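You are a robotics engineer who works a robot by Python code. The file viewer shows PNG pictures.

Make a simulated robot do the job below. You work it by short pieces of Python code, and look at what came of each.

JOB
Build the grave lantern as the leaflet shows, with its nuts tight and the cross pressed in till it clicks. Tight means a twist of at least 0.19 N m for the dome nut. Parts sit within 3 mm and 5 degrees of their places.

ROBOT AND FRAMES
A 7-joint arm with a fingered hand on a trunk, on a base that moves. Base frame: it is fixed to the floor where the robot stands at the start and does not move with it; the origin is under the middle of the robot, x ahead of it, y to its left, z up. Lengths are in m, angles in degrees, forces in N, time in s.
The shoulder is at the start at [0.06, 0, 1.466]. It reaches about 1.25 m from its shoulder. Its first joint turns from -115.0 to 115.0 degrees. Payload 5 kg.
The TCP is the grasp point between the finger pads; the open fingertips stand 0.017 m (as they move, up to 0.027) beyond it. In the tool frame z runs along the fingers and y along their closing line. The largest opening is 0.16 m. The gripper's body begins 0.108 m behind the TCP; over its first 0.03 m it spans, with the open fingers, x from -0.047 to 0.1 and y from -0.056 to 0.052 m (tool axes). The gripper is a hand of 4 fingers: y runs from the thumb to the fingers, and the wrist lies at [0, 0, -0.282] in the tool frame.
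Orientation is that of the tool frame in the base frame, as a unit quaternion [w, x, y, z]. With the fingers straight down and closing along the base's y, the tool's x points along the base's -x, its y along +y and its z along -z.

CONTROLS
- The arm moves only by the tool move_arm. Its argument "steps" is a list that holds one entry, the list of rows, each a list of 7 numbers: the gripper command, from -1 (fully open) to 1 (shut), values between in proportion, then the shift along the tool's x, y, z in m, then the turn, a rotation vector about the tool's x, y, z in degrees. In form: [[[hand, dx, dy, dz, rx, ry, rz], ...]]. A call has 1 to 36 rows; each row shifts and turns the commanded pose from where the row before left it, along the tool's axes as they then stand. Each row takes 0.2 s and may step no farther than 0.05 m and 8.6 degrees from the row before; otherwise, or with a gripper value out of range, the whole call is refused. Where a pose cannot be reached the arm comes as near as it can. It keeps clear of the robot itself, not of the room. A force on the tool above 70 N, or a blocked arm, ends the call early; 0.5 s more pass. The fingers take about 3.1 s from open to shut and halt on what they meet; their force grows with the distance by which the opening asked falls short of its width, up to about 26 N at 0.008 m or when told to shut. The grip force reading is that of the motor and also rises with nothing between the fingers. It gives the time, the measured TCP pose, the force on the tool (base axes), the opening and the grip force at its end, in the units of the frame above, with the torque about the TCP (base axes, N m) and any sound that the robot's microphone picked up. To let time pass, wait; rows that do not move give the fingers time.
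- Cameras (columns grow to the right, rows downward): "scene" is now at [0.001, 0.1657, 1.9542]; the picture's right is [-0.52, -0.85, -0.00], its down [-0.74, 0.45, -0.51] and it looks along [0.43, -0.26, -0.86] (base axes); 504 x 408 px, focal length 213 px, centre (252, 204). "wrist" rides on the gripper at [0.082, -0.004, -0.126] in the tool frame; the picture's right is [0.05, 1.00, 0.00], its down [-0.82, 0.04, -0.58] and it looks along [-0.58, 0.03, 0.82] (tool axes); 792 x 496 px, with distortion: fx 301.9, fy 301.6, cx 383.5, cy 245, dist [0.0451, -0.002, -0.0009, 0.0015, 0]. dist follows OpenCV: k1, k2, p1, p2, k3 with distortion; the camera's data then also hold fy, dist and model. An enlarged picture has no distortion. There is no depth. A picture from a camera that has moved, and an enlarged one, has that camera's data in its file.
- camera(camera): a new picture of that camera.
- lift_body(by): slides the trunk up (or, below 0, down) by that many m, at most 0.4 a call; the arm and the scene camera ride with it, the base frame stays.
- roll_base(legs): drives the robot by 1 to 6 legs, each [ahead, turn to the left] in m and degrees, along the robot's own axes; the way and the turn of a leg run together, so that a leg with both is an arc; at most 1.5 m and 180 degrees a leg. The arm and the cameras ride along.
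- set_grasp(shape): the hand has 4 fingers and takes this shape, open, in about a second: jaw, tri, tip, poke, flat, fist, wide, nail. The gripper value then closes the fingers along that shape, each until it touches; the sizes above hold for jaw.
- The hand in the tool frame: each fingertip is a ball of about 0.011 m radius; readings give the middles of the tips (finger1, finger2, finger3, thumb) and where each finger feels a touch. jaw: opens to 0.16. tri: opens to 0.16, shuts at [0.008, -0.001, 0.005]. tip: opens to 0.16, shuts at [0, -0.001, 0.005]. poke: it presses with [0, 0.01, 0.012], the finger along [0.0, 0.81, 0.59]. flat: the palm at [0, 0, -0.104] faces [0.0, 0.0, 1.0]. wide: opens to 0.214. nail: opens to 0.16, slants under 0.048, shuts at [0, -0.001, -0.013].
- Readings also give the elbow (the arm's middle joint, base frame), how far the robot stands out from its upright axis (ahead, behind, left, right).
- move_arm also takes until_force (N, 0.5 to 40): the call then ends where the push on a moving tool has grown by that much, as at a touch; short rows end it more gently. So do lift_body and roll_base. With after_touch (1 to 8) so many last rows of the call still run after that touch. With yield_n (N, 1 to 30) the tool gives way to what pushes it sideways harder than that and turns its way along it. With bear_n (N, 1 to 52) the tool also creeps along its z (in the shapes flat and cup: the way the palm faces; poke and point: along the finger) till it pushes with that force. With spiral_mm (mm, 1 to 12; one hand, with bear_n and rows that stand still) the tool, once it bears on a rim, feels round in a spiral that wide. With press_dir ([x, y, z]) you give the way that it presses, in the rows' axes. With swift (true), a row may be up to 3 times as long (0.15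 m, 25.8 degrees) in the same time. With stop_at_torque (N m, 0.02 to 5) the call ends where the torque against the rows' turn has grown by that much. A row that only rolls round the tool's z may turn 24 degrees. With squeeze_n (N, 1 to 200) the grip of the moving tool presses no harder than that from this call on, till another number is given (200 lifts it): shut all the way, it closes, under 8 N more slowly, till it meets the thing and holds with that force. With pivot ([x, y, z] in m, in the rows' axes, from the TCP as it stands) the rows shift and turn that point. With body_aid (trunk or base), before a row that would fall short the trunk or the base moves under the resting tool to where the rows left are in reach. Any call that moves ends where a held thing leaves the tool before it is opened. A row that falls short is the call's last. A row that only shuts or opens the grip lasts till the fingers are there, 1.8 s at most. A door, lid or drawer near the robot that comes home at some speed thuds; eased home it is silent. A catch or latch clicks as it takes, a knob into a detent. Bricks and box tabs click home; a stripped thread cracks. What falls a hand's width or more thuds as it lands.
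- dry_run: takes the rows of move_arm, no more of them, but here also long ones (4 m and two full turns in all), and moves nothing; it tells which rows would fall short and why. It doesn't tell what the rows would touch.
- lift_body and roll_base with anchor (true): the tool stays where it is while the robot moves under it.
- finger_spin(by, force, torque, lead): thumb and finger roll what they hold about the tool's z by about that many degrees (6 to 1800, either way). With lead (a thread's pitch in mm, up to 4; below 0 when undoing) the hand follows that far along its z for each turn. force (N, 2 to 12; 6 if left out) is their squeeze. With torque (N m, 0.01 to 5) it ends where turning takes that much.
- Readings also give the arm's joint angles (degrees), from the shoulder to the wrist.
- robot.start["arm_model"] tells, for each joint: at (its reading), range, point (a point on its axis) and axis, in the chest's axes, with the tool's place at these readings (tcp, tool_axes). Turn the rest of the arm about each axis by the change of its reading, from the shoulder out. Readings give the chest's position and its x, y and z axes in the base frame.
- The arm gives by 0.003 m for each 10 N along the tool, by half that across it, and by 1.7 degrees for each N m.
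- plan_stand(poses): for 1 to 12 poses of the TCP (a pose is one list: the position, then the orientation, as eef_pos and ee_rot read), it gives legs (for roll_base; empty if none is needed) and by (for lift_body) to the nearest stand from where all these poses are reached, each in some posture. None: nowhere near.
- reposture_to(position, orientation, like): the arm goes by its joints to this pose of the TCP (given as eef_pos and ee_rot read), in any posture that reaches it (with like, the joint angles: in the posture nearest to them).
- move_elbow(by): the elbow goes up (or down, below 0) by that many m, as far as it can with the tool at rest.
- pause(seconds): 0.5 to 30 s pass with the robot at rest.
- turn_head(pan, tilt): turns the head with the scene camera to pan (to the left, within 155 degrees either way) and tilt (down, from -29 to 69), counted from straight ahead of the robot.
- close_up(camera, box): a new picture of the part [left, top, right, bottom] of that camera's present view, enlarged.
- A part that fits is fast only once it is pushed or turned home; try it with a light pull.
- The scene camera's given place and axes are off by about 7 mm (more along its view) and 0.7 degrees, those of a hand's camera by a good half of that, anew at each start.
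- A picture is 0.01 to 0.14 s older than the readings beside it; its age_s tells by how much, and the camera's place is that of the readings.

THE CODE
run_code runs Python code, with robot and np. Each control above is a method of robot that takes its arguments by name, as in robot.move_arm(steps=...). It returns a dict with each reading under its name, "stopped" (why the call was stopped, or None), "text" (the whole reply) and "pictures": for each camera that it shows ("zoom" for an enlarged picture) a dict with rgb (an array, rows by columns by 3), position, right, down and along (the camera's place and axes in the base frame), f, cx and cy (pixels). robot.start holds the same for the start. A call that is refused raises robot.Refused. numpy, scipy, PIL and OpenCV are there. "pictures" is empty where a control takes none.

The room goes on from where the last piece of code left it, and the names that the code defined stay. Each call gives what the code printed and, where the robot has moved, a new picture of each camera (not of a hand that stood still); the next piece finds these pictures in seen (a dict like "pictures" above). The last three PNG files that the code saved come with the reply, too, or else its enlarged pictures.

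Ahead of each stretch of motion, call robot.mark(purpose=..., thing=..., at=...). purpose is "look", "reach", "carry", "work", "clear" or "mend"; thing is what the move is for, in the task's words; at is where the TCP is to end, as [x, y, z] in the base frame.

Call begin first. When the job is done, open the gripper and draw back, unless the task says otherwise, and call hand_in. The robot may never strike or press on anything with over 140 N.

Request:
begin()

```text
The code runs in /workdir/runs/start0.
time_s: 0.0
eef_pos: [-0.0115, -0.3988, 1.0897]
ee_rot: [0.0, -0.001, 1.0, 0.0]
contact_force: [-0.2, -0.7, -0.2]
moment: [-0.02, -0.01, 0.0]
width: 0.16
gripper_force: 0.3
shape: jaw
fingertips: [[0.0298, 0.0894, 0.0073], [-0.0003, 0.09, 0.0078], [-0.0302, 0.0902, 0.0075], [0.0003, -0.0912, 0.0039]]
joint angles: [94.8, 38.5, -5.9, 139.4, 57.9, 4.4, 112.7]
elbow: [0.0256, -0.3418, 1.8322]
trunk travel left (down, up): [-0.821, 0.169]
robot x, y, heading: [0.0047, 0.0014, -0.1]
stands out: [0.31, 0.31, 0.35, 0.507]
chest position: [0.0003, -0.0005, 1.4664]
chest axes: [[1.0, 0.0, 0.0], [0.0, 1.0, 0.0001], [0.0, -0.0001, 1.0]]
head pan, tilt: [-31.4, 59.4]
at 0 s; pictures: scene, wrist
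```

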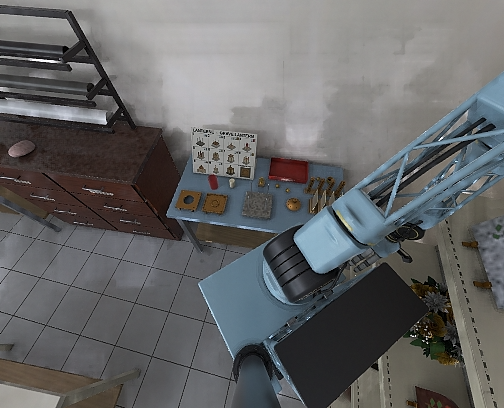

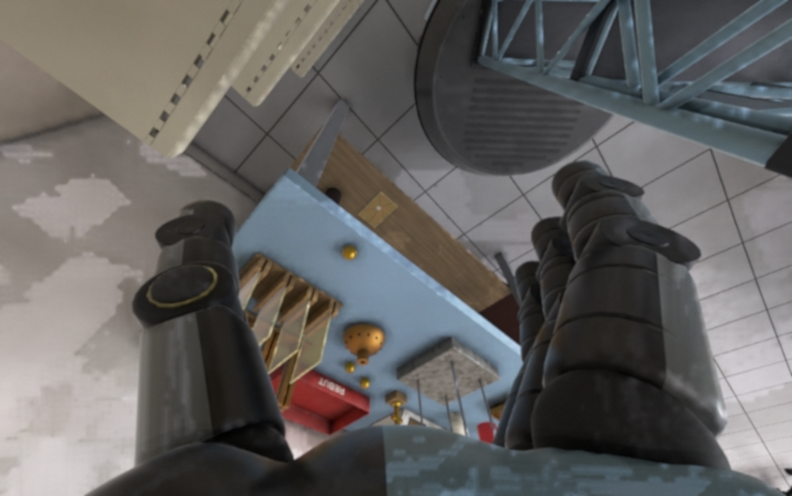

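```python
from PIL import Image
print(robot.start.keys())
print(robot.start['arm_model'])
def save(p,name,scale=1):
    im=Image.fromarray(np.asarray(p['rgb']).astype(np.uint8))
    if scale!=1: im=im.resize((int(im.width*scale),int(im.height*scale)),Image.LANCZOS)
    im.save(name)
def cu(cam,box,name=None):
    r=robot.close_up(camera=cam,box=box)
    p=r['pictures']['zoom']
    if name: save(p,name)
    return p
z1=cu('scene',[185,120,265,185],'z1.png')
z2=cu('scene',[165,160,265,235],'z2.png')
z3=cu('scene',[250,150,350,230],'z3.png')
print({k:v for k,v in z1.items() if k!='rgb'}, z1['rgb'].shape)
print({k:v for k,v in robot.start['pictures']['scene'].items() if k!='rgb'})
print({k:v for k,v in robot.start['pictures']['wrist'].items() if k!='rgb'})
```

```text
dict_keys(['stopped', 'text', 'time_s', 'eef_pos', 'ee_rot', 'contact_force', 'moment', 'width', 'gripper_force', 'shape', 'fingertips', 'joint angles', 'elbow', 'trunk travel left (down, up)', 'robot x, y, heading', 'stands out', 'chest position', 'chest axes', 'head pan, tilt', 'pictures', 'arm_model'])
{'at': [94.75, 38.46, -5.94, 139.37, 57.93, 4.36, 112.73], 'range': [[-112.0, 112.0], [-18.0, 155.0], [-147.0, 147.0], [2.0, 147.0], [-164.0, 164.0], [-115.0, 115.0], [-172.0, 172.0]], 'point': [[0.06, 0.0002, -0.0999], [0.06, 0.0002, 0.0001], [0.0523, -0.0926, 0.1173], [0.0271, -0.3423, 0.3643], [0.0098, -0.3893, 0.219], [-0.0122, -0.3986, -0.0934], [-0.0122, -0.3986, -0.1634]], 'axis': [[0.0, -0.0001, -1.0], [0.9966, -0.0828, 0.0], [-0.0515, -0.6198, 0.7831], [0.9845, -0.1632, -0.0644], [-0.0701, -0.0296, -0.9971], [0.3865, -0.9223, 0.0002], [0.0001, -0.0002, -1.0]], 'slides': [False, False, False, False, False, False, False], 'tcp': [-0.0122, -0.3986, -0.3752], 'tool_axes': [[-1.0, -0.0001, -0.0001], [-0.0001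, 1.0, -0.0002], [0.0001, -0.0002, -1.0]]}
{'position': array([1.0000e-03, 1.6570e-01, 1.9542e+00]), 'right': array([-5.203e-01, -8.540e-01, -1.000e-04]), 'down': array([-0.7351,  0.4479, -0.5089]), 'along': array([ 0.4347, -0.2647, -0.8608]), 'f': 1335.3, 'cx': 421.5, 'cy': 527.3, 'age_s': 0.022} (408, 504, 3)
{'position': array([1.0000e-03, 1.6570e-01, 1.9542e+00]), 'right': array([-5.203e-01, -8.540e-01, -1.000e-04]), 'down': array([-0.7351,  0.4479, -0.5089]), 'along': array([ 0.4347, -0.2647, -0.8608]), 'f': 212.7, 'cx': 252.0, 'cy': 204.0, 'age_s': 0.022}
{'position': array([-0.093 , -0.4039,  1.2175]), 'right': array([-0.0532,  0.9986, -0.0015]), 'down': array([0.8148, 0.0442, 0.578 ]), 'along': array([ 0.5772,  0.0296, -0.8161]), 'f': 301.9, 'cx': 383.5, 'cy': 245.0, 'fy': 301.6, 'dist': array([ 0.0451, -0.002 , -0.0009,  0.0015,  0.    ]), 'model': 'radial', 'age_s': 0.043}
at 0 s; pictures: z1.png, z2.png, z3.png
```

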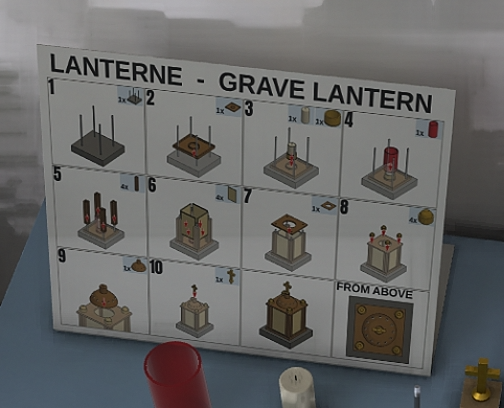

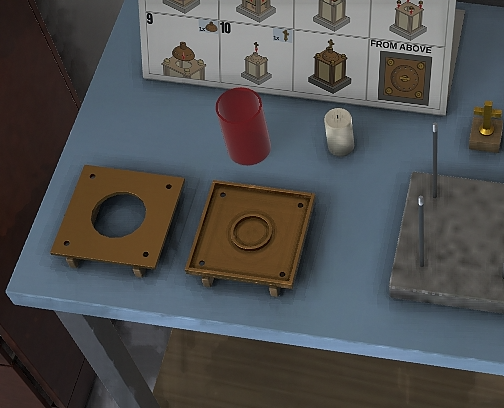

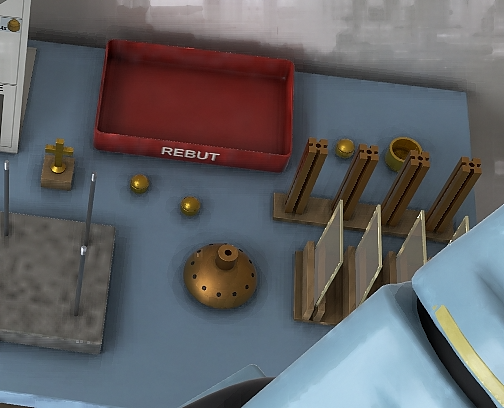

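```python
z1=cu('scene',[190,128,230,160]); save(z1,'z1.png',2)
z2=cu('scene',[220,132,260,164]); save(z2,'z2.png',2)
z3=cu('scene',[190,150,260,182]); save(z3,'z3.png',2)
```

```text
at 0 s; pictures: z1.png, z2.png, z3.png
```

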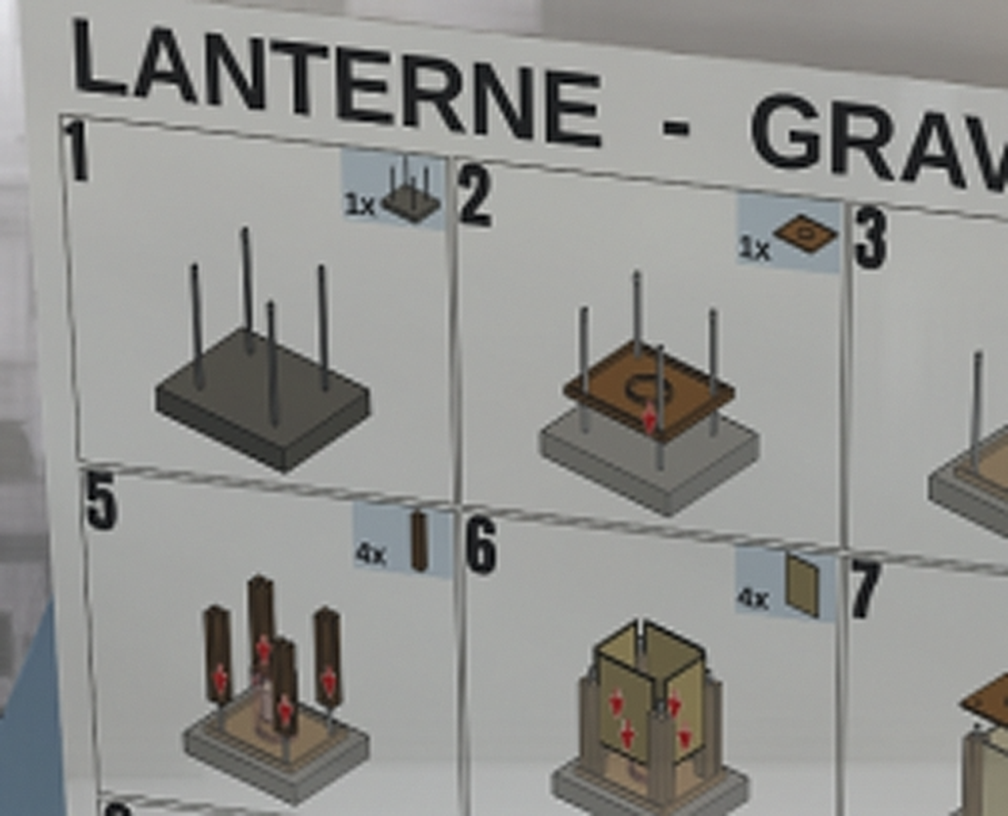

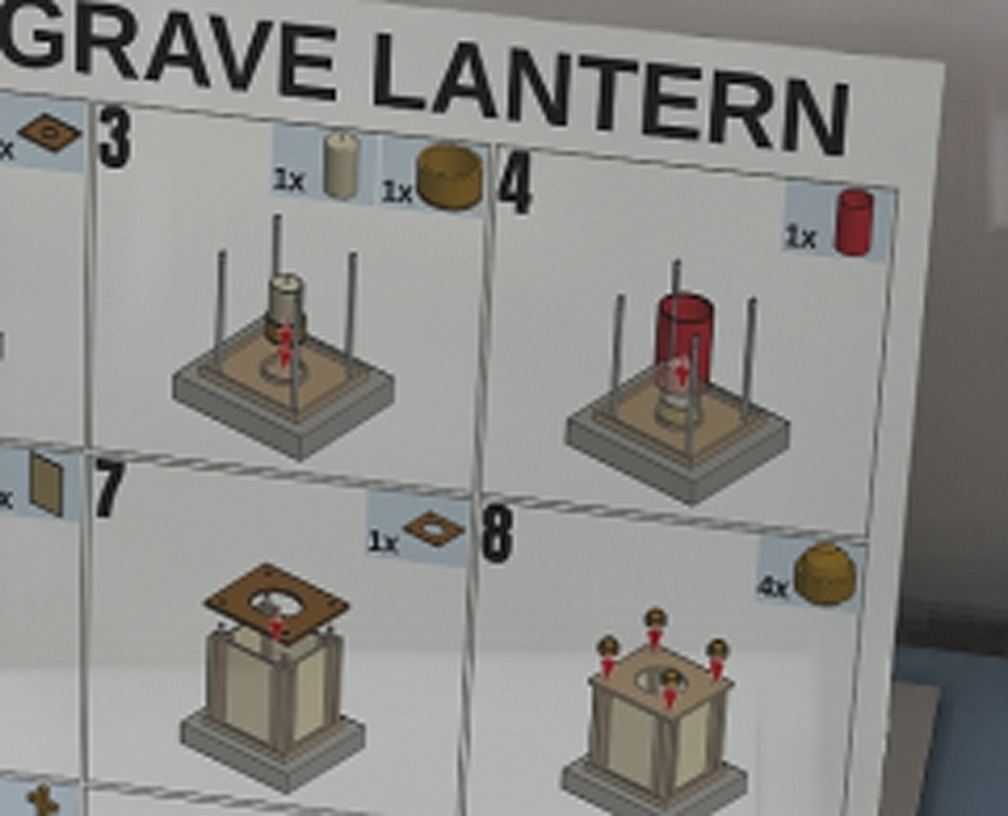

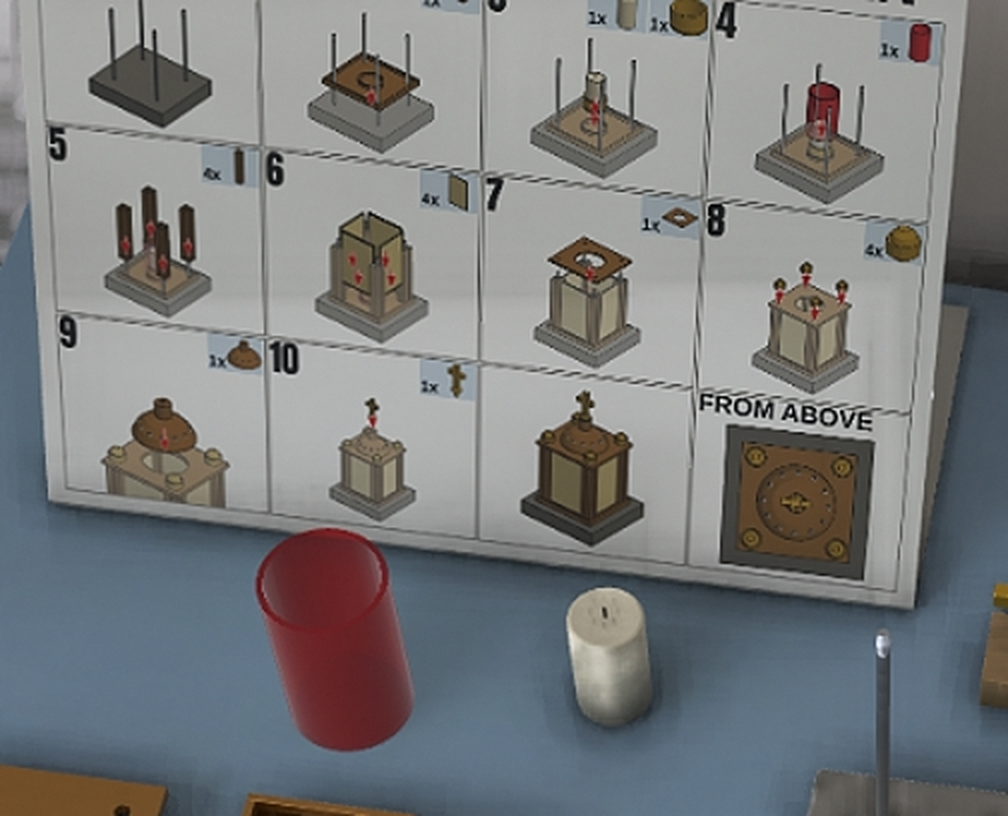

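```python
w1=cu('wrist',[225,230,425,440]); save(w1,'z1.png',1.3)
w2=cu('wrist',[360,320,540,450]); save(w2,'z2.png',1.3)
z3=cu('scene',[215,160,260,185]); save(z3,'z3.png',2)
for w in (w1,w2): print({k:v for k,v in w.items() if k!='rgb'}, w['rgb'].shape)
```

```text
{'position': array([-0.093 , -0.4039,  1.2175]), 'right': array([-0.0532,  0.9986, -0.0015]), 'down': array([0.8148, 0.0442, 0.578 ]), 'along': array([ 0.5772,  0.0296, -0.8161]), 'f': 726.9, 'cx': 535.0, 'cy': 35.9, 'age_s': 0.043} (498, 792, 3)
{'position': array([-0.093 , -0.4039,  1.2175]), 'right': array([-0.0532,  0.9986, -0.0015]), 'down': array([0.8148, 0.0442, 0.578 ]), 'along': array([ 0.5772,  0.0296, -0.8161]), 'f': 1179.1, 'cx': 140.9, 'cy': -289.3, 'age_s': 0.043} (498, 792, 3)
at 0 s; pictures: z1.png, z2.png, z3.png
```

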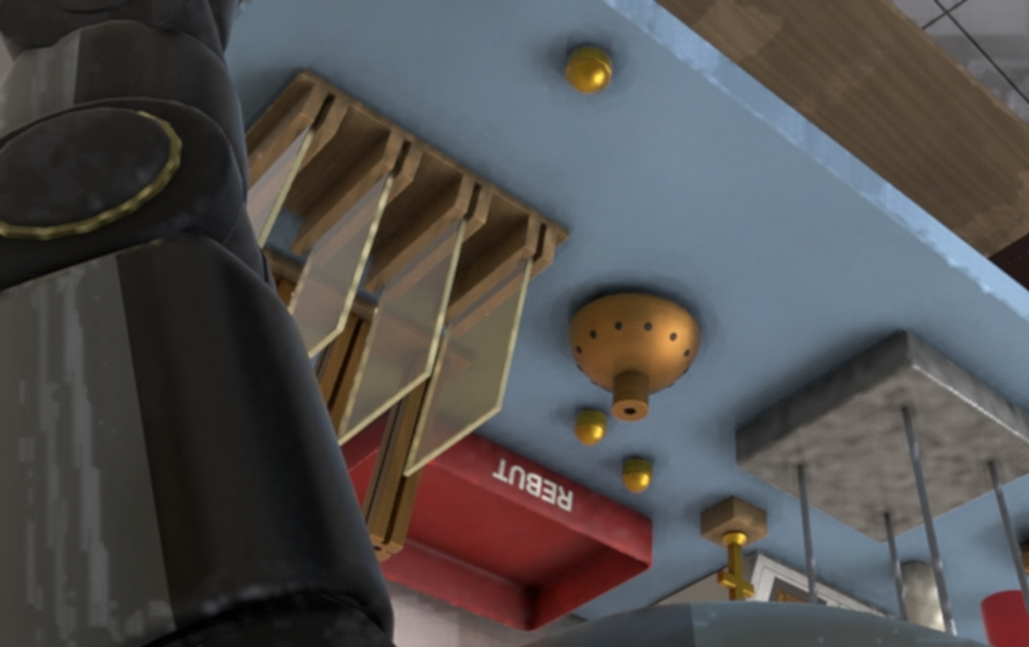

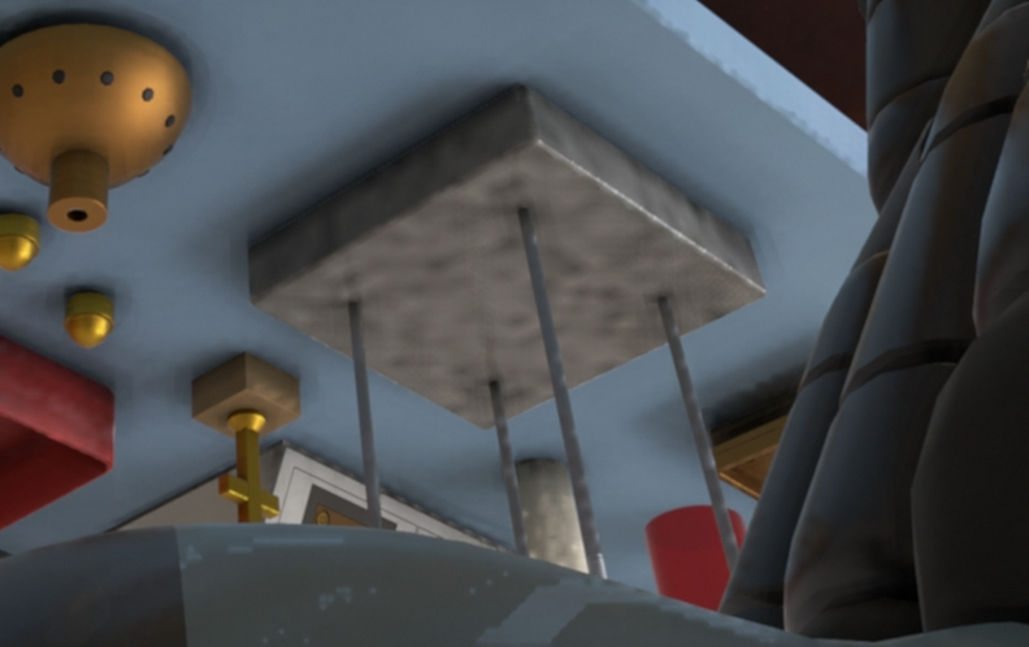

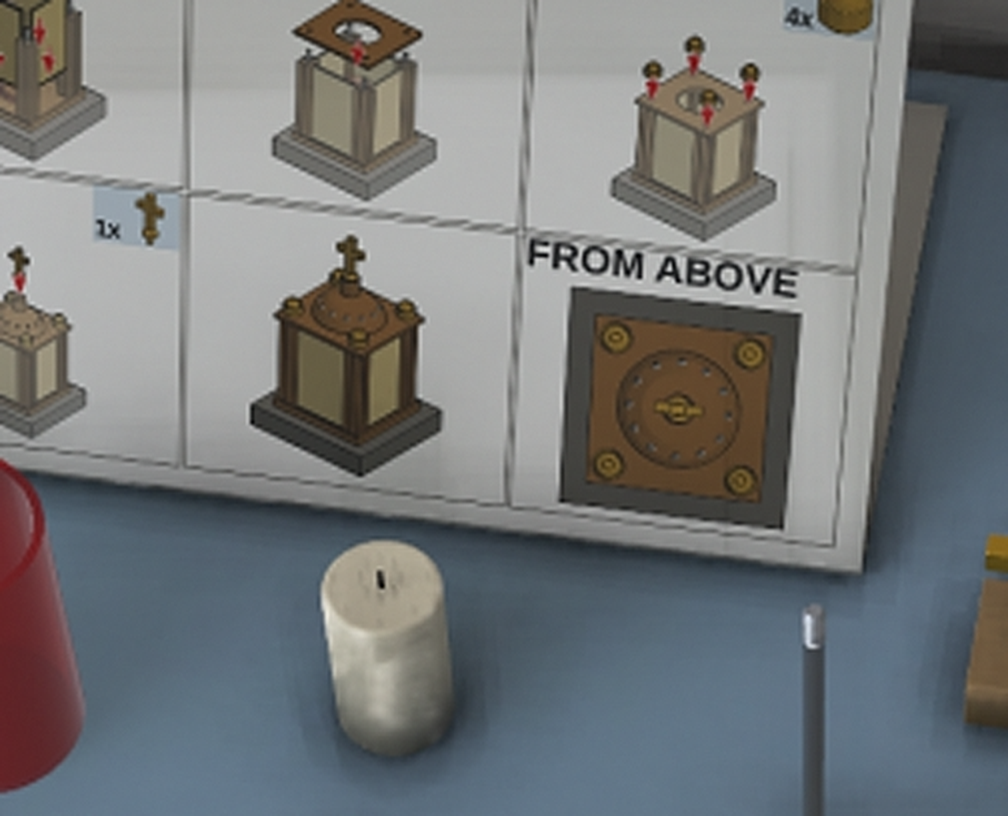

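```python
import cv2, pickle
from scipy.spatial.transform import Rotation as Rot
from scipy.optimize import least_squares
from PIL import ImageDraw
np.set_printoptions(precision=4,suppress=True,linewidth=160)
def ray(p,u,v):
    if 'dist' in p and p.get('dist') is not None:
        K=np.array([[p['f'],0,p['cx']],[0,p.get('fy',p['f']),p['cy']],[0,0,1.]])
        x,y=cv2.undistortPoints(np.array([[[u,v]]],float),K,np.array(p['dist'],float))[0,0]
    else:
        x=(u-p['cx'])/p['f']; y=(v-p['cy'])/p.get('fy',p['f'])
    d=np.array(p['along'])+x*np.array(p['right'])+y*np.array(p['down'])
    return np.array(p['position'],float), d/np.linalg.norm(d)
def proj(p,X):
    X=np.atleast_2d(np.array(X,float))-np.array(p['position'])
    M=np.array([p['right'],p['down'],p['along']]).T
    c=np.linalg.solve(M,X.T).T
    x=c[:,0]/c[:,2]; y=c[:,1]/c[:,2]
    if 'dist' in p and p.get('dist') is not None:
        k1,k2,p1,p2,k3=p['dist']; r2=x*x+y*y; g=1+k1*r2+k2*r2**2+k3*r2**3
        x,y=x*g+2*p1*x*y+p2*(r2+2*x*x), y*g+p1*(r2+2*y*y)+2*p2*x*y
    return np.stack([p['f']*x+p['cx'],p.get('fy',p['f'])*y+p['cy']],1)
def onz(p,u,v,z):
    o,d=ray(p,u,v); return o+d*(z-o[2])/d[2]
def tri(*obs):
    A=np.zeros((3,3)); b=np.zeros(3); R=[]
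    for p,u,v in obs:
        o,d=ray(p,u,v); M=np.eye(3)-np.outer(d,d); A+=M; b+=M@o; R.append((o,d))
    X=np.linalg.solve(A,b)
    return X,[round(float(np.linalg.norm(np.cross(X-o,d))),4) for o,d in R]
sA=cu('scene',[225,165,309,233]); save(sA,'z1.png',2)
sB=cu('scene',[165,160,249,228]); save(sB,'z2.png',2)
sC=cu('scene',[272,155,356,223]); save(sC,'z3.png',2)
```

```text
at 0 s; pictures: z1.png, z2.png, z3.png
```

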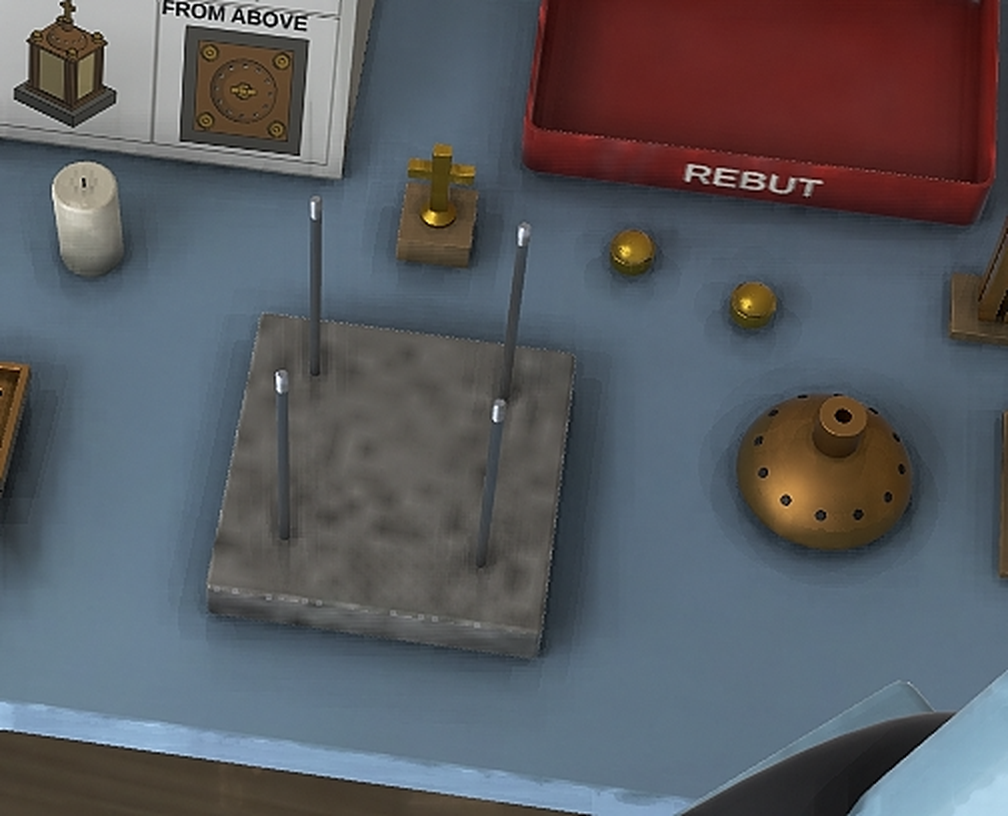

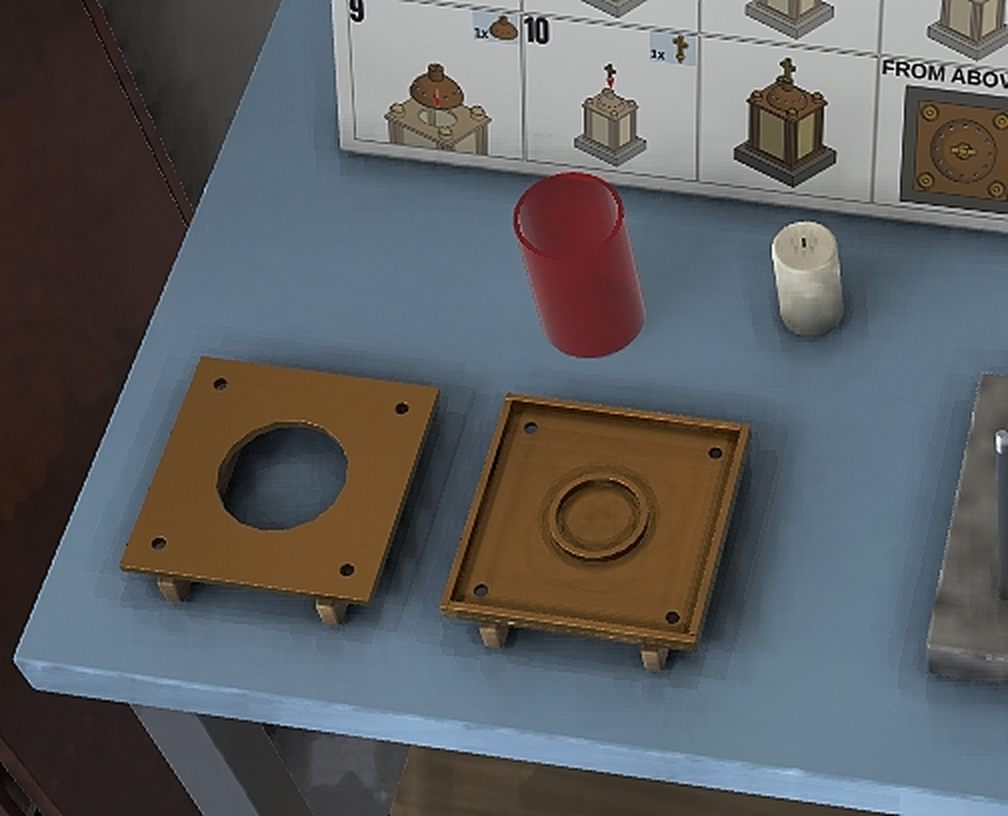

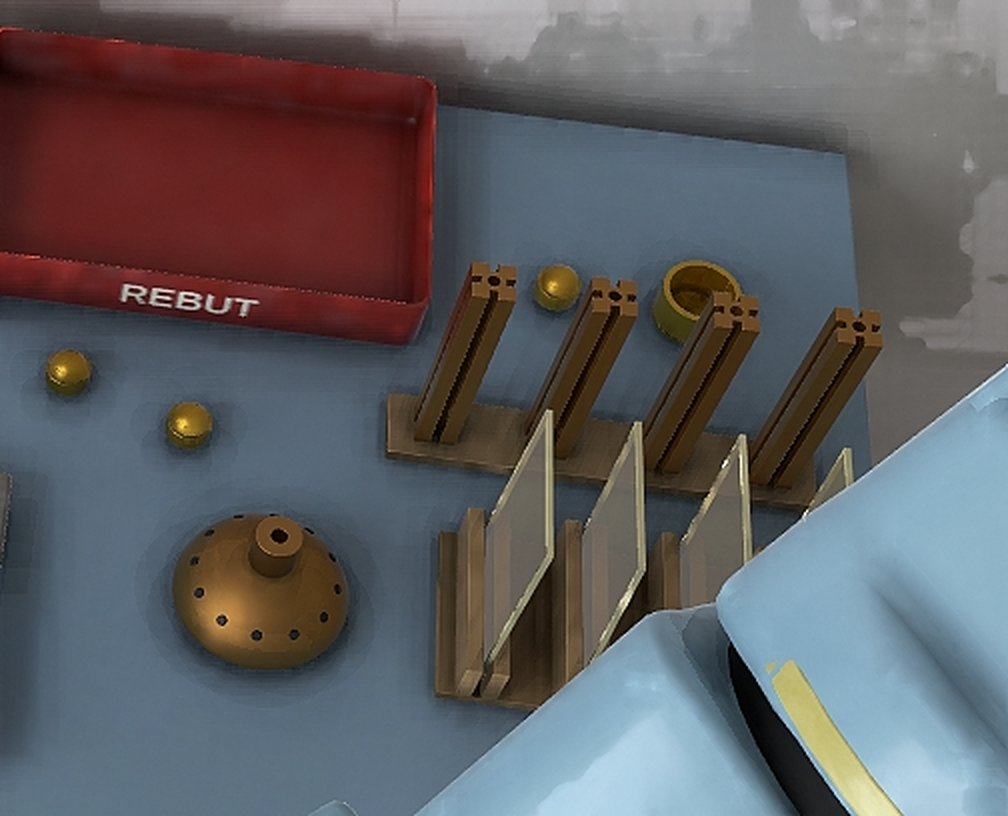

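```python
pairs={'NR':((540,630),(538,141)),'FR':((575,354),(252,300)),'NL':((207,585),(765,290)),'FL':((262,313),(487,428)),'NRb':((538,657),(523,84)),
'rNR':((482,567),(523,209)),'rNL':((285,540),(663,298)),'rFL':((315,375),(494,381)),'rFR':((506,400),(354,302)),'dome':((843,416),(77,215))}
T={}
for k,(a,b) in pairs.items():
    X,e=tri((sA,a[0]/2,a[1]/2),(w2,b[0]/1.3,b[1]/1.3)); T[k]=X; print(k,X,e)
for a,b in [('NR','FR'),('NR','NL'),('NL','FL'),('FL','FR'),('rNR','rNL'),('rNR','rFR'),('rNL','rFL'),('rFL','rFR')]:
    d=T[b]-T[a]; print(a,b,np.linalg.norm(d),np.degrees(np.arctan2(d[1],d[0])))
zt=T['NRb'][2]
for n,(p,u,v) in {'tblNL':(sB,15,657),'tblFR':(sC,846,154),'edge':(sA,0,702),'edge2':(sA,690,797),'candle':(sB,812,308),'glass':(sB,592,318),'nut1':(sA,632,260),'nut2':(sA,752,312),'nut3':(sC,554,295),'cup':(sC,692,310),'nut4':(w1,588*2/1.3,62*2/1.3),'tblNR':(robot.start['pictures']['wrist'],290*2,170*2)}.items():
    print(n,onz(p,u/2,v/2,zt))
```

```text
NR [ 0.4388 -0.2274  0.822 ] [0.0023, 0.0023]
FR [ 0.5662 -0.3357  0.8197] [0.0024, 0.0024]
NL [ 0.5495 -0.0999  0.8168] [0.0024, 0.0024]
FL [ 0.6762 -0.2077  0.8185] [0.0026, 0.0026]
NRb [ 0.438  -0.2282  0.7935] [0.0028, 0.0028]
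rNR [ 0.485  -0.2239  0.8213] [0.0039, 0.0039]
rNL [ 0.5505 -0.1471  0.8206] [0.0039, 0.0039]
rFL [ 0.6276 -0.2119  0.8199] [0.0036, 0.0036]
rFR [ 0.561  -0.2886  0.8215] [0.0033, 0.0033]
dome [ 0.4464 -0.4149  0.8575] [0.0034, 0.0034]
NR FR 0.16728098387026907 -40.3849747482305
NR NL 0.16886359899926603 49.0260205446689
NL FL 0.1663551486205913 -40.38688792007358
FL FR 0.16877573288140857 -130.66215689960578
rNR rNL 0.10094003735152382 49.51744954074845
rNR rFR 0.09982135780217814 -40.43759787351833
rNL rFL 0.10075121104984264 -40.06569915928882
rFL rFR 0.10160890930601192 -131.00429851105875
tblNL [0.7962 0.2995 0.7935]
tblFR [ 0.5082 -0.8898  0.7935]
edge [0.5553 0.0183 0.7935]
edge2 [ 0.3335 -0.247   0.7935]
candle [ 0.7758 -0.155   0.7935]
glass [ 0.8334 -0.0474  0.7935]
nut1 [ 0.6127 -0.407   0.7935]
nut2 [ 0.5499 -0.4432  0.7935]
nut3 [ 0.5178 -0.6758  0.7935]
cup [ 0.4691 -0.7354  0.7935]
nut4 [ 0.2206 -0.4477  0.7935]
tblNR [ 0.0806 -0.5317  0.7935]
at 0 s; pictures: none, as the robot has not moved
```

```python
import time
TH=np.radians(-40.4)
A_=np.array([np.cos(TH),np.sin(TH),0]); B_=np.array([-np.sin(TH),np.cos(TH),0]); Z_=np.array([0,0,1.])
RT=np.array([A_,B_,Z_]).T
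def W(t): return np.asarray(t,float)@RT.T
def Tb(x): return np.asarray(x,float)@RT
def height(p,u,v,xy):
    o,d=ray(p,u,v); t=np.dot(np.array(xy[:2])-o[:2],d[:2])/np.dot(d[:2],d[:2]); X=o+t*d
    return X[2], np.linalg.norm(X[:2]-xy[:2])
for k,(u,v),(ub,vb) in [('rNR',(499,402),(482,567)),('rNL',(281,372),(285,540)),('rFL',(316,199),(315,375)),('rFR',(524,226),(506,400))]:
    b=onz(sA,ub/2,vb/2,0.8205); print(k,Tb(b),height(sA,u/2,v/2,b))
for n,pts,z in [('base',[(508,394),(750,424),(696,644),(442,607)],0.825),('baseholes',[(531,428),(715,453),(672,617),(481,590)],0.817),('top',[(202,356),(439,388),(370,600),(122,567)],0.818),('topholes',[(220,383),(402,408),(347,569),(158,543)],0.818)]:
    print(n); print(np.array([Tb(onz(sB,u/2,v/2,z)) for u,v in pts]))
b=onz(sB,592/2,316/2,zt); print('glass',Tb(b),height(sB,568/2,214/2,b))
b=onz(sB,812/2,310/2,zt); print('candle',Tb(b),height(sB,804/2,246/2,b))
b=onz(sC,438/2,426/2,zt+0.006); print('post',Tb(b),height(sC,493/2,281/2,b))
for u,v in [(493,281),(614,295),(736,311),(858,326)]: print(Tb(onz(sC,u/2,v/2,0.92)))
for u,v in [(549,410),(551,557),(638,422),(642,568),(742,435),(848,448)]: print('pane',Tb(onz(sC,u/2,v/2,0.92)))
print(Tb(robot.start['eef_pos']))
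hand=cu('scene',[370,190,454,258]); save(hand,'z1.png',2)
```

```text
rNR [0.5106 0.1446 0.8205] (np.float64(0.9770242863907607), np.float64(0.0006461638100902143))
rNL [0.5103 0.2453 0.8205] (np.float64(0.9779742362880097), np.float64(0.0002726706726668635))
rFL [0.6108 0.2461 0.8205] (np.float64(0.9752458025293832), np.float64(0.0009634897175319436))
rFR [0.6112 0.1447 0.8205] (np.float64(0.9747656777890923), np.float64(0.0009534305945514473))
base
[[0.5895 0.5257 0.825 ]
 [0.5912 0.3949 0.825 ]
 [0.4587 0.3934 0.825 ]
 [0.4592 0.5247 0.825 ]]
baseholes
[[0.5754 0.5108 0.817 ]
 [0.5754 0.4111 0.817 ]
 [0.4759 0.4108 0.817 ]
 [0.4759 0.5106 0.817 ]]
top
[[0.5917 0.6974 0.818 ]
 [0.5918 0.5656 0.818 ]
 [0.4609 0.5645 0.818 ]
 [0.4596 0.6956 0.818 ]]
topholes
[[0.5765 0.6822 0.818 ]
 [0.5763 0.5815 0.818 ]
 [0.4765 0.5814 0.818 ]
 [0.4761 0.6821 0.818 ]]
glass [0.6667 0.5044 0.7935] (np.float64(0.8851035298328167), np.float64(0.0014076792280796869))
candle [0.6899 0.3845 0.7935] (np.float64(0.8523541985403444), np.float64(0.00032289565426915867))
post [ 0.7272 -0.115   0.7995] (np.float64(0.927773331871929), np.float64(0.0017240252890303972))
[ 0.734  -0.1152  0.92  ]
[ 0.7347 -0.1756  0.92  ]
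[ 0.7342 -0.2361  0.92  ]
[ 0.7343 -0.2962  0.92  ]
pane [ 0.6583 -0.1434  0.92  ]
pane [ 0.573  -0.1445  0.92  ]
pane [ 0.658  -0.1864  0.92  ]
pane [ 0.5736 -0.187   0.92  ]
pane [ 0.6582 -0.2364  0.92  ]
pane [ 0.6585 -0.287   0.92  ]
[ 0.2497 -0.3112  1.0897]
at 0 s; pictures: z1.png
```

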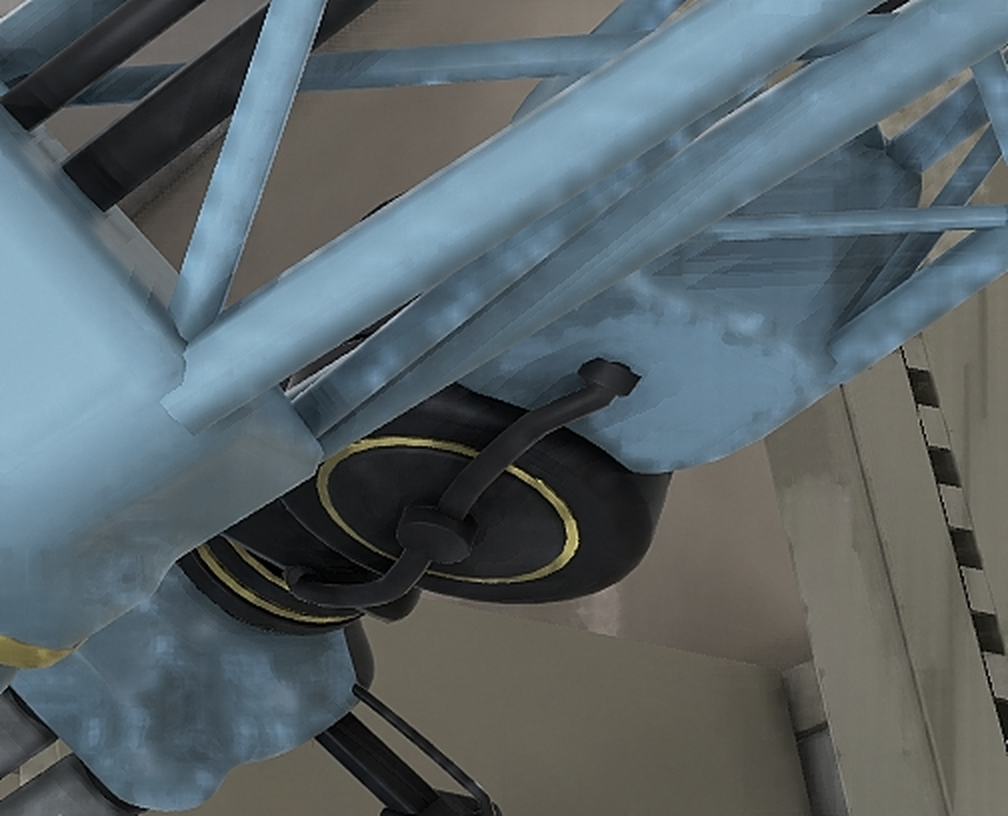

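```python
def q2R(q): return Rot.from_quat([q[1],q[2],q[3],q[0]]).as_matrix()
def R2q(R):
    x,y,z,w=Rot.from_matrix(R).as_quat(); return [float(w),float(x),float(y),float(z)]
def Rdown(psi):
    # tool z down; tool x at angle psi (deg) in the TABLE frame (0:+a, 90:+b, 180:-a)
    c,s=np.cos(np.radians(psi)+TH),np.sin(np.radians(psi)+TH)
    x=np.array([c,s,0]); z=np.array([0,0,-1.]); return np.array([x,np.cross(z,x),z]).T
def ypr(R):
    Rt=RT.T@R; psi=np.degrees(np.arctan2(Rt[1,0],Rt[0,0]))
    return round(psi,2), np.round(np.degrees(Rt[:2,2]),2)   # yaw, lean of tool z toward +a,+b
class S: pass
st=S(); st.last=robot.start; st.p=np.array(robot.start['eef_pos']); st.R=q2R(robot.start['ee_rot']); st.g=-1.0; st.log=[]
def gw(w): return float(np.clip(1-w/0.08,-1,1))
def show(r):
    p=np.array(r['eef_pos']); R=q2R(r['ee_rot'])
    print('t',r['time_s'],'tcpT',Tb(p),'ypr',ypr(R),'dcmd',np.round(Tb(p-st.p)*1000,1),'F',np.round(Tb(r['contact_force']),1),'M',np.round(Tb(r['moment']),3),'w',r['width'],'gf',r['gripper_force'],'stop',r['stopped'])
    known={'stopped','text','time_s','eef_pos','ee_rot','contact_force','moment','width','gripper_force','shape','fingertips','joint angles','elbow','trunk travel left (down, up)','robot x, y, heading','stands out','chest position','chest axes','head pan, tilt','pictures'}
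    ex={k:v for k,v in r.items() if k not in known}
    if ex: print('   extra',ex)
def sync(r=None):
    r=r or st.last; st.p=np.array(r['eef_pos']); st.R=q2R(r['ee_rot'])
def mkrows(poses,gs):
    p,R=st.p.copy(),st.R.copy(); rows=[]
    for (p1,R1),g in zip(poses,gs):
        d=R.T@(p1-p); rv=np.degrees(Rot.from_matrix(R.T@R1).as_rotvec())
        rows.append([float(g)]+[float(x) for x in d]+[float(x) for x in rv]); p,R=p1,R1
    return rows
def plan(wps,R1=None,g=None,v=0.04,w=7.5,blend=0.04,rspan=(0,1),gspan=(0,1),nmin=2,ease=True,turn=None):
    """wps: table-frame points; corners rounded; rotation spread over rspan of the way"""
    P=[st.p.copy()]+[W(x) for x in wps]; pts=[P[0]]
    for i in range(1,len(P)-1):
        d0=P[i]-P[i-1]; d1=P[i+1]-P[i]; l0=np.linalg.norm(d0); l1=np.linalg.norm(d1)
        bl=blend[i-1] if isinstance(blend,(list,tuple)) else blend
        a=P[i]-d0/l0*min(bl,l0/2); b=P[i]+d1/l1*min(bl,l1/2)
        for t in np.linspace(0,1,15): pts.append((1-t)**2*a+2*t*(1-t)*P[i]+t*t*b)
    pts.append(P[-1]); pts=np.array(pts)
    s=np.r_[0,np.cumsum(np.linalg.norm(np.diff(pts,axis=0),axis=1)+1e-9)]; L=s[-1]
    R0=st.R.copy(); R1=R0 if R1 is None else R1
    rv=Rot.from_matrix(R1@R0.T).as_rotvec()
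    if turn is not None and np.sign(rv[2])!=np.sign(turn):
        n=np.linalg.norm(rv); rv=rv/n*(n-2*np.pi)
    g0=st.g; g=g0 if g is None else g
    for n in range(nmin,200):
        if ease and n>=3:
            k=np.arange(n); wt=np.minimum(1,np.minimum(k+1,n-k)/3.0)
        else: wt=np.ones(n)
        u=np.cumsum(wt)/wt.sum()
        ur=np.clip((u-rspan[0])/(rspan[1]-rspan[0]),0,1); ug=np.clip((u-gspan[0])/(gspan[1]-gspan[0]),0,1)
        if np.diff(np.r_[0,u]).max()*L<=v and np.diff(np.r_[0,ur]).max()*np.degrees(np.linalg.norm(rv))<=w: break
    poses=[(np.array([np.interp(x*L,s,pts[:,j]) for j in range(3)]),Rot.from_rotvec(rv*y).as_matrix()@R0) for x,y in zip(u,ur)]
    return poses,[g0+(g-g0)*y for y in ug]
def run(poses,gs,quiet=False,**kw):
    for i in range(0,len(poses),36):
        rows=mkrows(poses[i:i+36],gs[i:i+36])
        r=robot.move_arm(steps=[rows],**kw); st.last=r; st.log.append({k:v for k,v in r.items() if k!='pictures'})
        st.p,st.R=poses[i:i+36][-1]; st.g=gs[i:i+36][-1]
        if not quiet: show(r)
        if r['stopped']:
            sync(r); break
    return r
def go(wps,R1=None,g=None,mv={},hold=0,**kw):
    poses,gs=plan(wps,R1,g,**kw)
    poses+= [poses[-1]]*hold; gs+=[gs[-1]]*hold
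    return run(poses,gs,**mv)
def dry(wps,R1=None,g=None,**kw):
    poses,gs=plan(wps,R1,g,**kw); r=robot.dry_run(steps=[mkrows(poses,gs)[:36]]); print(len(poses),r['text']); return r
def mark(purpose,thing,t): robot.mark(purpose=purpose,thing=thing,at=[float(x) for x in W(t)])
print(ypr(st.R))
dry([[0.47,-0.06,1.15]],Rdown(-70))
dry([[0.47,-0.06,1.15],[0.56,0.2,1.08],[0.526,0.46,0.95]],Rdown(0))
```

```text
(np.float64(-139.49), array([0., 0.]))
12 every row is in reach
fingertips at the last pose, as now bent (base frame): [[0.224, -0.348, 1.144], [0.234, -0.319, 1.144], [0.245, -0.291, 1.144], [0.405, -0.383, 1.147]]
25 every row is in reach
fingertips at the last pose, as now bent (base frame): [[0.663, -0.081, 0.944], [0.641, -0.061, 0.944], [0.618, -0.041, 0.944], [0.759, 0.077, 0.947]]
at 0 s; pictures: scene, wrist
```

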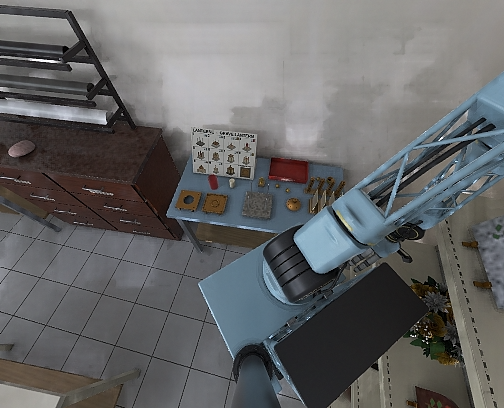

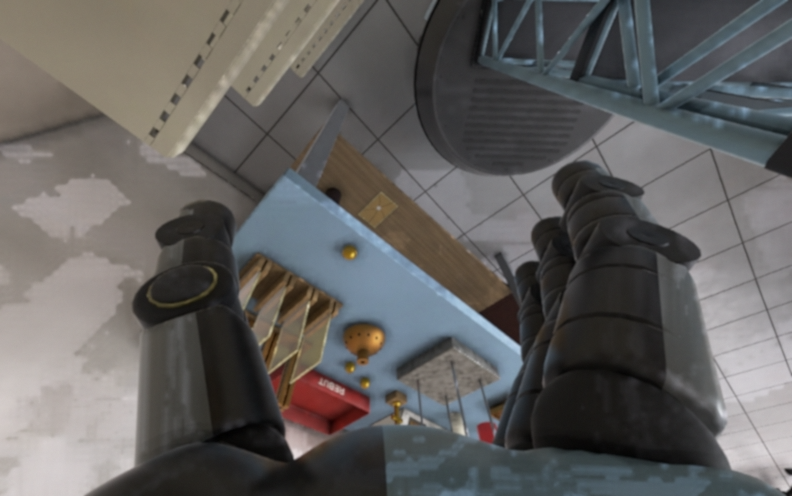

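```python
wS=robot.start['pictures']['wrist']
mark('reach','base plate',[0.47,-0.06,1.15])
r=go([[0.47,-0.06,1.15]],Rdown(-70))
print(r['joint angles'],r['elbow'],r['chest position'])
```

```text
t 3.0 tcpT [ 0.4696 -0.0598  1.1513] ypr (np.float64(-69.96), array([-0.16,  0.28])) dcmd [-0.4  0.2  1.3] F [-0.1  0.   0.4] M [-0.037 -0.018  0.03 ] w 0.16 gf 0.0 stop None
   extra {"joints allow a turn about the tool's z of": [90.0, -360.0]}
[38.7, 31.8, -16.6, 136.4, 34.3, 15.7, 114.1] [0.2848, -0.195, 1.8695] [0.0001, -0.0008, 1.4662]
at 3 s; pictures: scene, wrist
```

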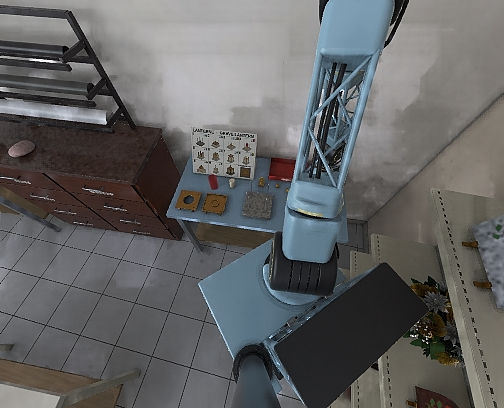

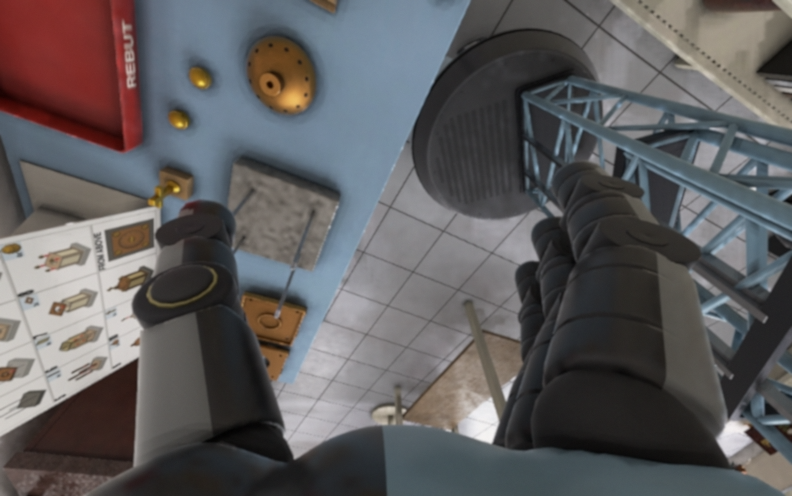

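```python
import os
V={}
def mosaic(cam,box,zoom=4,name=None):
    Wd,Ht=(792,496) if cam=='wrist' else (504,408)
    f0=301.9 if cam=='wrist' else 212.7
    tw,th=Wd/zoom,Ht/zoom
    l,t,r_,b=box; l=max(l,0);t=max(t,0);r_=min(r_,Wd);b=min(b,Ht)
    nx=max(1,int(np.ceil((r_-l-tw)/(tw*0.85)))+1); ny=max(1,int(np.ceil((b-t-th)/(th*0.85)))+1)
    xs=np.linspace(l,r_-tw,nx) if nx>1 else [np.clip((l+r_-tw)/2,0,Wd-tw)]
    ys=np.linspace(t,b-th,ny) if ny>1 else [np.clip((t+b-th)/2,0,Ht-th)]
    tiles=[cu(cam,[int(round(x)),int(round(y)),int(round(x+tw)),int(round(y+th))]) for y in ys for x in xs]
    F=f0*zoom
    x0=min(-p['cx']/p['f'] for p in tiles); x1=max((p['rgb'].shape[1]-p['cx'])/p['f'] for p in tiles)
    y0=min(-p['cy']/p['f'] for p in tiles); y1=max((p['rgb'].shape[0]-p['cy'])/p['f'] for p in tiles)
    cx,cy=-np.floor(x0*F),-np.floor(y0*F); w,h=int(np.ceil(x1*F+cx)),int(np.ceil(y1*F+cy))
    acc=np.zeros((h,w,3),np.float32); ws=np.zeros((h,w),np.float32)
    for p in tiles:
        s=F/p['f']; M=np.array([[s,0,cx-s*p['cx']+0.5*s-0.5],[0,s,cy-s*p['cy']+0.5*s-0.5]])
        hh,ww=p['rgb'].shape[:2]
        wt=np.minimum.outer(np.minimum(np.arange(hh)+1,hh-np.arange(hh)),np.minimum(np.arange(ww)+1,ww-np.arange(ww))).astype(np.float32)
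        wi=cv2.warpAffine(wt,M,(w,h),flags=cv2.INTER_LINEAR)
        acc+=cv2.warpAffine(np.asarray(p['rgb'],np.float32),M,(w,h),flags=cv2.INTER_CUBIC,borderMode=cv2.BORDER_REPLICATE)*wi[...,None]; ws+=wi
    out={k:tiles[0][k] for k in ('position','right','down','along')}
    out.update(rgb=np.clip(acc/np.maximum(ws,1e-6)[...,None],0,255).astype(np.uint8),f=F,cx=cx,cy=cy,cam=cam,
               cmd=(st.p.copy(),st.R.copy()),read={k:v for k,v in st.last.items() if k!='pictures'})
    if name: V[name]=out
    return out
def crop(p,box,name='z1.png',scale=None,pts=None,lines=None,grid=True,gain=1.0,maxw=1100):
    l,t,r_,b=[int(round(x)) for x in box]
    if scale is None: scale=min(maxw/(r_-l),900/(b-t))
    im=Image.fromarray(np.asarray(p['rgb']).astype(np.uint8)).crop((l,t,r_,b)).resize((int(round((r_-l)*scale)),int(round((b-t)*scale))),Image.BICUBIC)
    if gain!=1: im=Image.fromarray(np.clip(np.asarray(im)*gain,0,255).astype(np.uint8))
    d=ImageDraw.Draw(im)
    if grid:
        step=[s for s in (5,10,20,50,100,200,500) if s*scale>=60][0]
        for x in range((l//step+1)*step,r_,step): d.line([((x-l)*scale,0),((x-l)*scale,8)],fill=(0,255,0)); d.text(((x-l)*scale+2,8),str(x),fill=(0,255,0))
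        for y in range((t//step+1)*step,b,step): d.line([(0,(y-t)*scale),(8,(y-t)*scale)],fill=(0,255,0)); d.text((10,(y-t)*scale-5),str(y),fill=(0,255,0))
    for L in (lines or []):
        d.line([((u-l)*scale,(v-t)*scale) for u,v in L],fill=(0,255,255),width=1)
    for u,v in (pts if pts is not None else []):
        x,y=(u-l)*scale,(v-t)*scale; d.line([(x-4,y),(x+4,y)],fill=(255,0,255)); d.line([(x,y-4),(x,y+4)],fill=(255,0,255))
    if name: im.save(name); print(name,'origin',(l,t),'scale',round(scale,4))
    return im
def full(p,name='z1.png',**k): return crop(p,[0,0,p['rgb'].shape[1],p['rgb'].shape[0]],name,**k)
t0=time.time()
m=mosaic('wrist',[130,0,400,400],4,'w1'); print(m['rgb'].shape,time.time()-t0); full(m)
m=mosaic('wrist',[0,200,170,440],5,'w1leaf'); im=full(m,None,grid=False,maxw=1300); im.rotate(-90-10,expand=True,resample=Image.BICUBIC).save('z2.png')
```

```text
(1573, 1068, 3) 14.869075298309326
z1.png origin (0, 0) scale 0.5722
at 3 s; pictures: z1.png, z2.png
```

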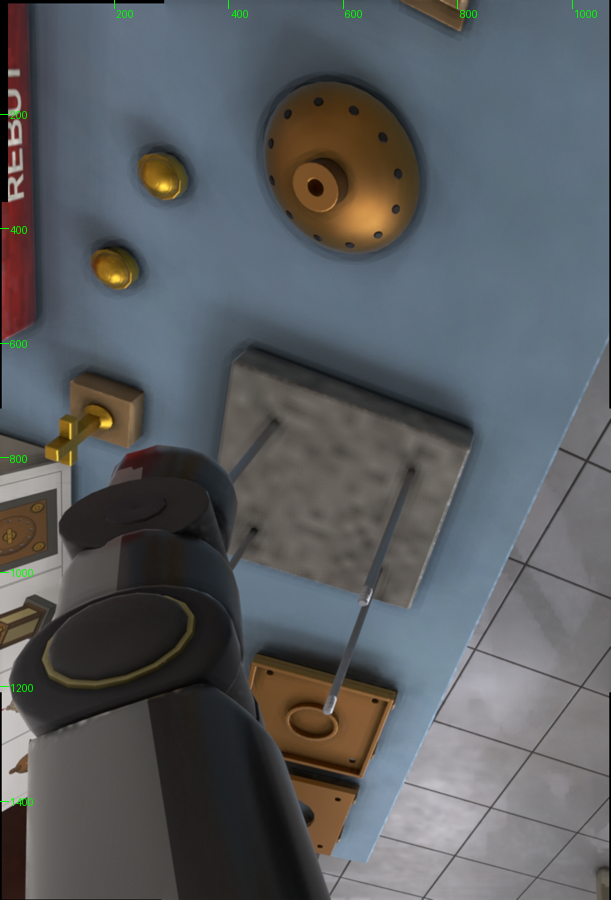

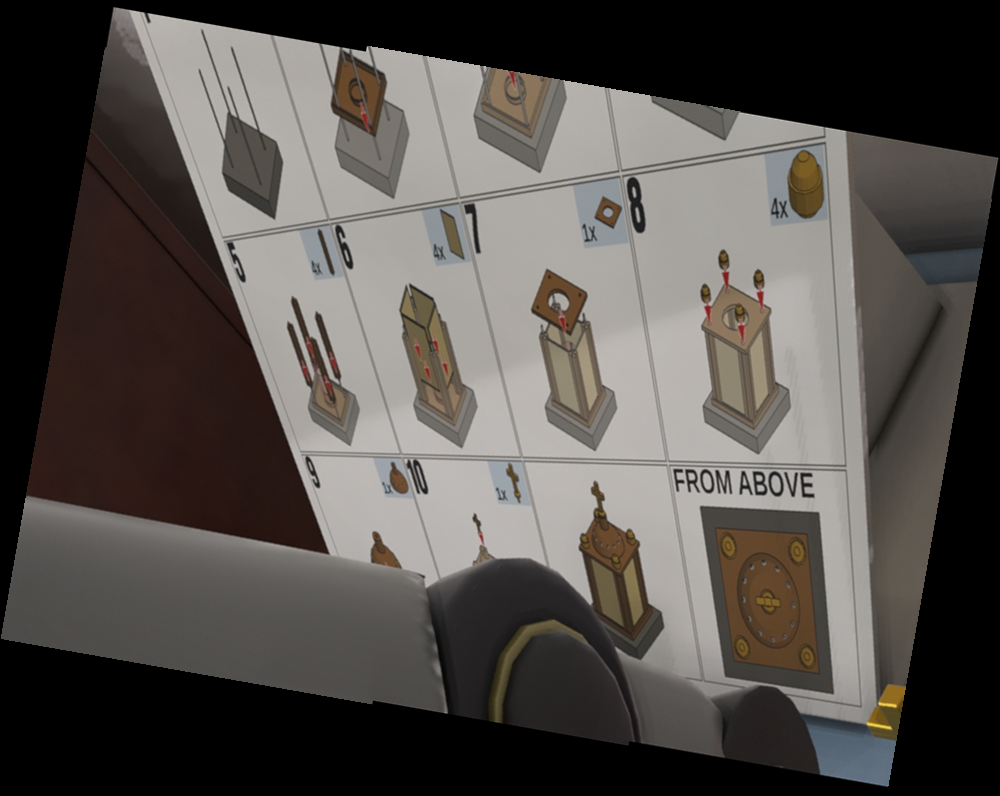

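```python
mark('reach','base plate',[0.47,-0.06,1.15])
r=robot.lift_body(by=-0.3,anchor=True); st.last=r; show(r); print(r['text'])
```

```text
t 7.8 tcpT [ 0.4695 -0.0602  1.1536] ypr (np.float64(-69.96), array([-0.05,  0.25])) dcmd [-0.5 -0.2  3.6] F [ 0.8 -0.8  0.8] M [-0.043 -0.011  0.02 ] w 0.16 gf 0.1 stop None
time_s: 7.8
eef_pos: [0.3185, -0.3501, 1.1536]
ee_rot: [0.002, -0.571, 0.821, 0.001]
contact_force: [0.1, -1.1, 0.8]
moment: [-0.04, 0.02, 0.02]
width: 0.16
gripper_force: 0.1
shape: jaw
fingertips: [[0.0299, 0.0899, 0.0066], [0.0, 0.0896, 0.006], [-0.0303, 0.0895, 0.0059], [0.0003, -0.0912, 0.0039]]
joint angles: [14.0, -1.0, -39.3, 126.3, -0.5, 54.5, 147.4]
elbow: [0.0796, -0.0321, 1.6684]
trunk travel left (down, up): [-0.521, 0.469]
robot x, y, heading: [0.0047, 0.0014, -0.1]
stands out: [0.425, 0.31, 0.35, 0.456]
chest position: [-0.0004, -0.0005, 1.1672]
chest axes: [[1.0, 0.0, 0.0001], [0.0, 1.0, 0.0], [-0.0001, 0.0, 1.0]]
head pan, tilt: [-31.4, 59.4]
at 8 s; pictures: scene, wrist
```

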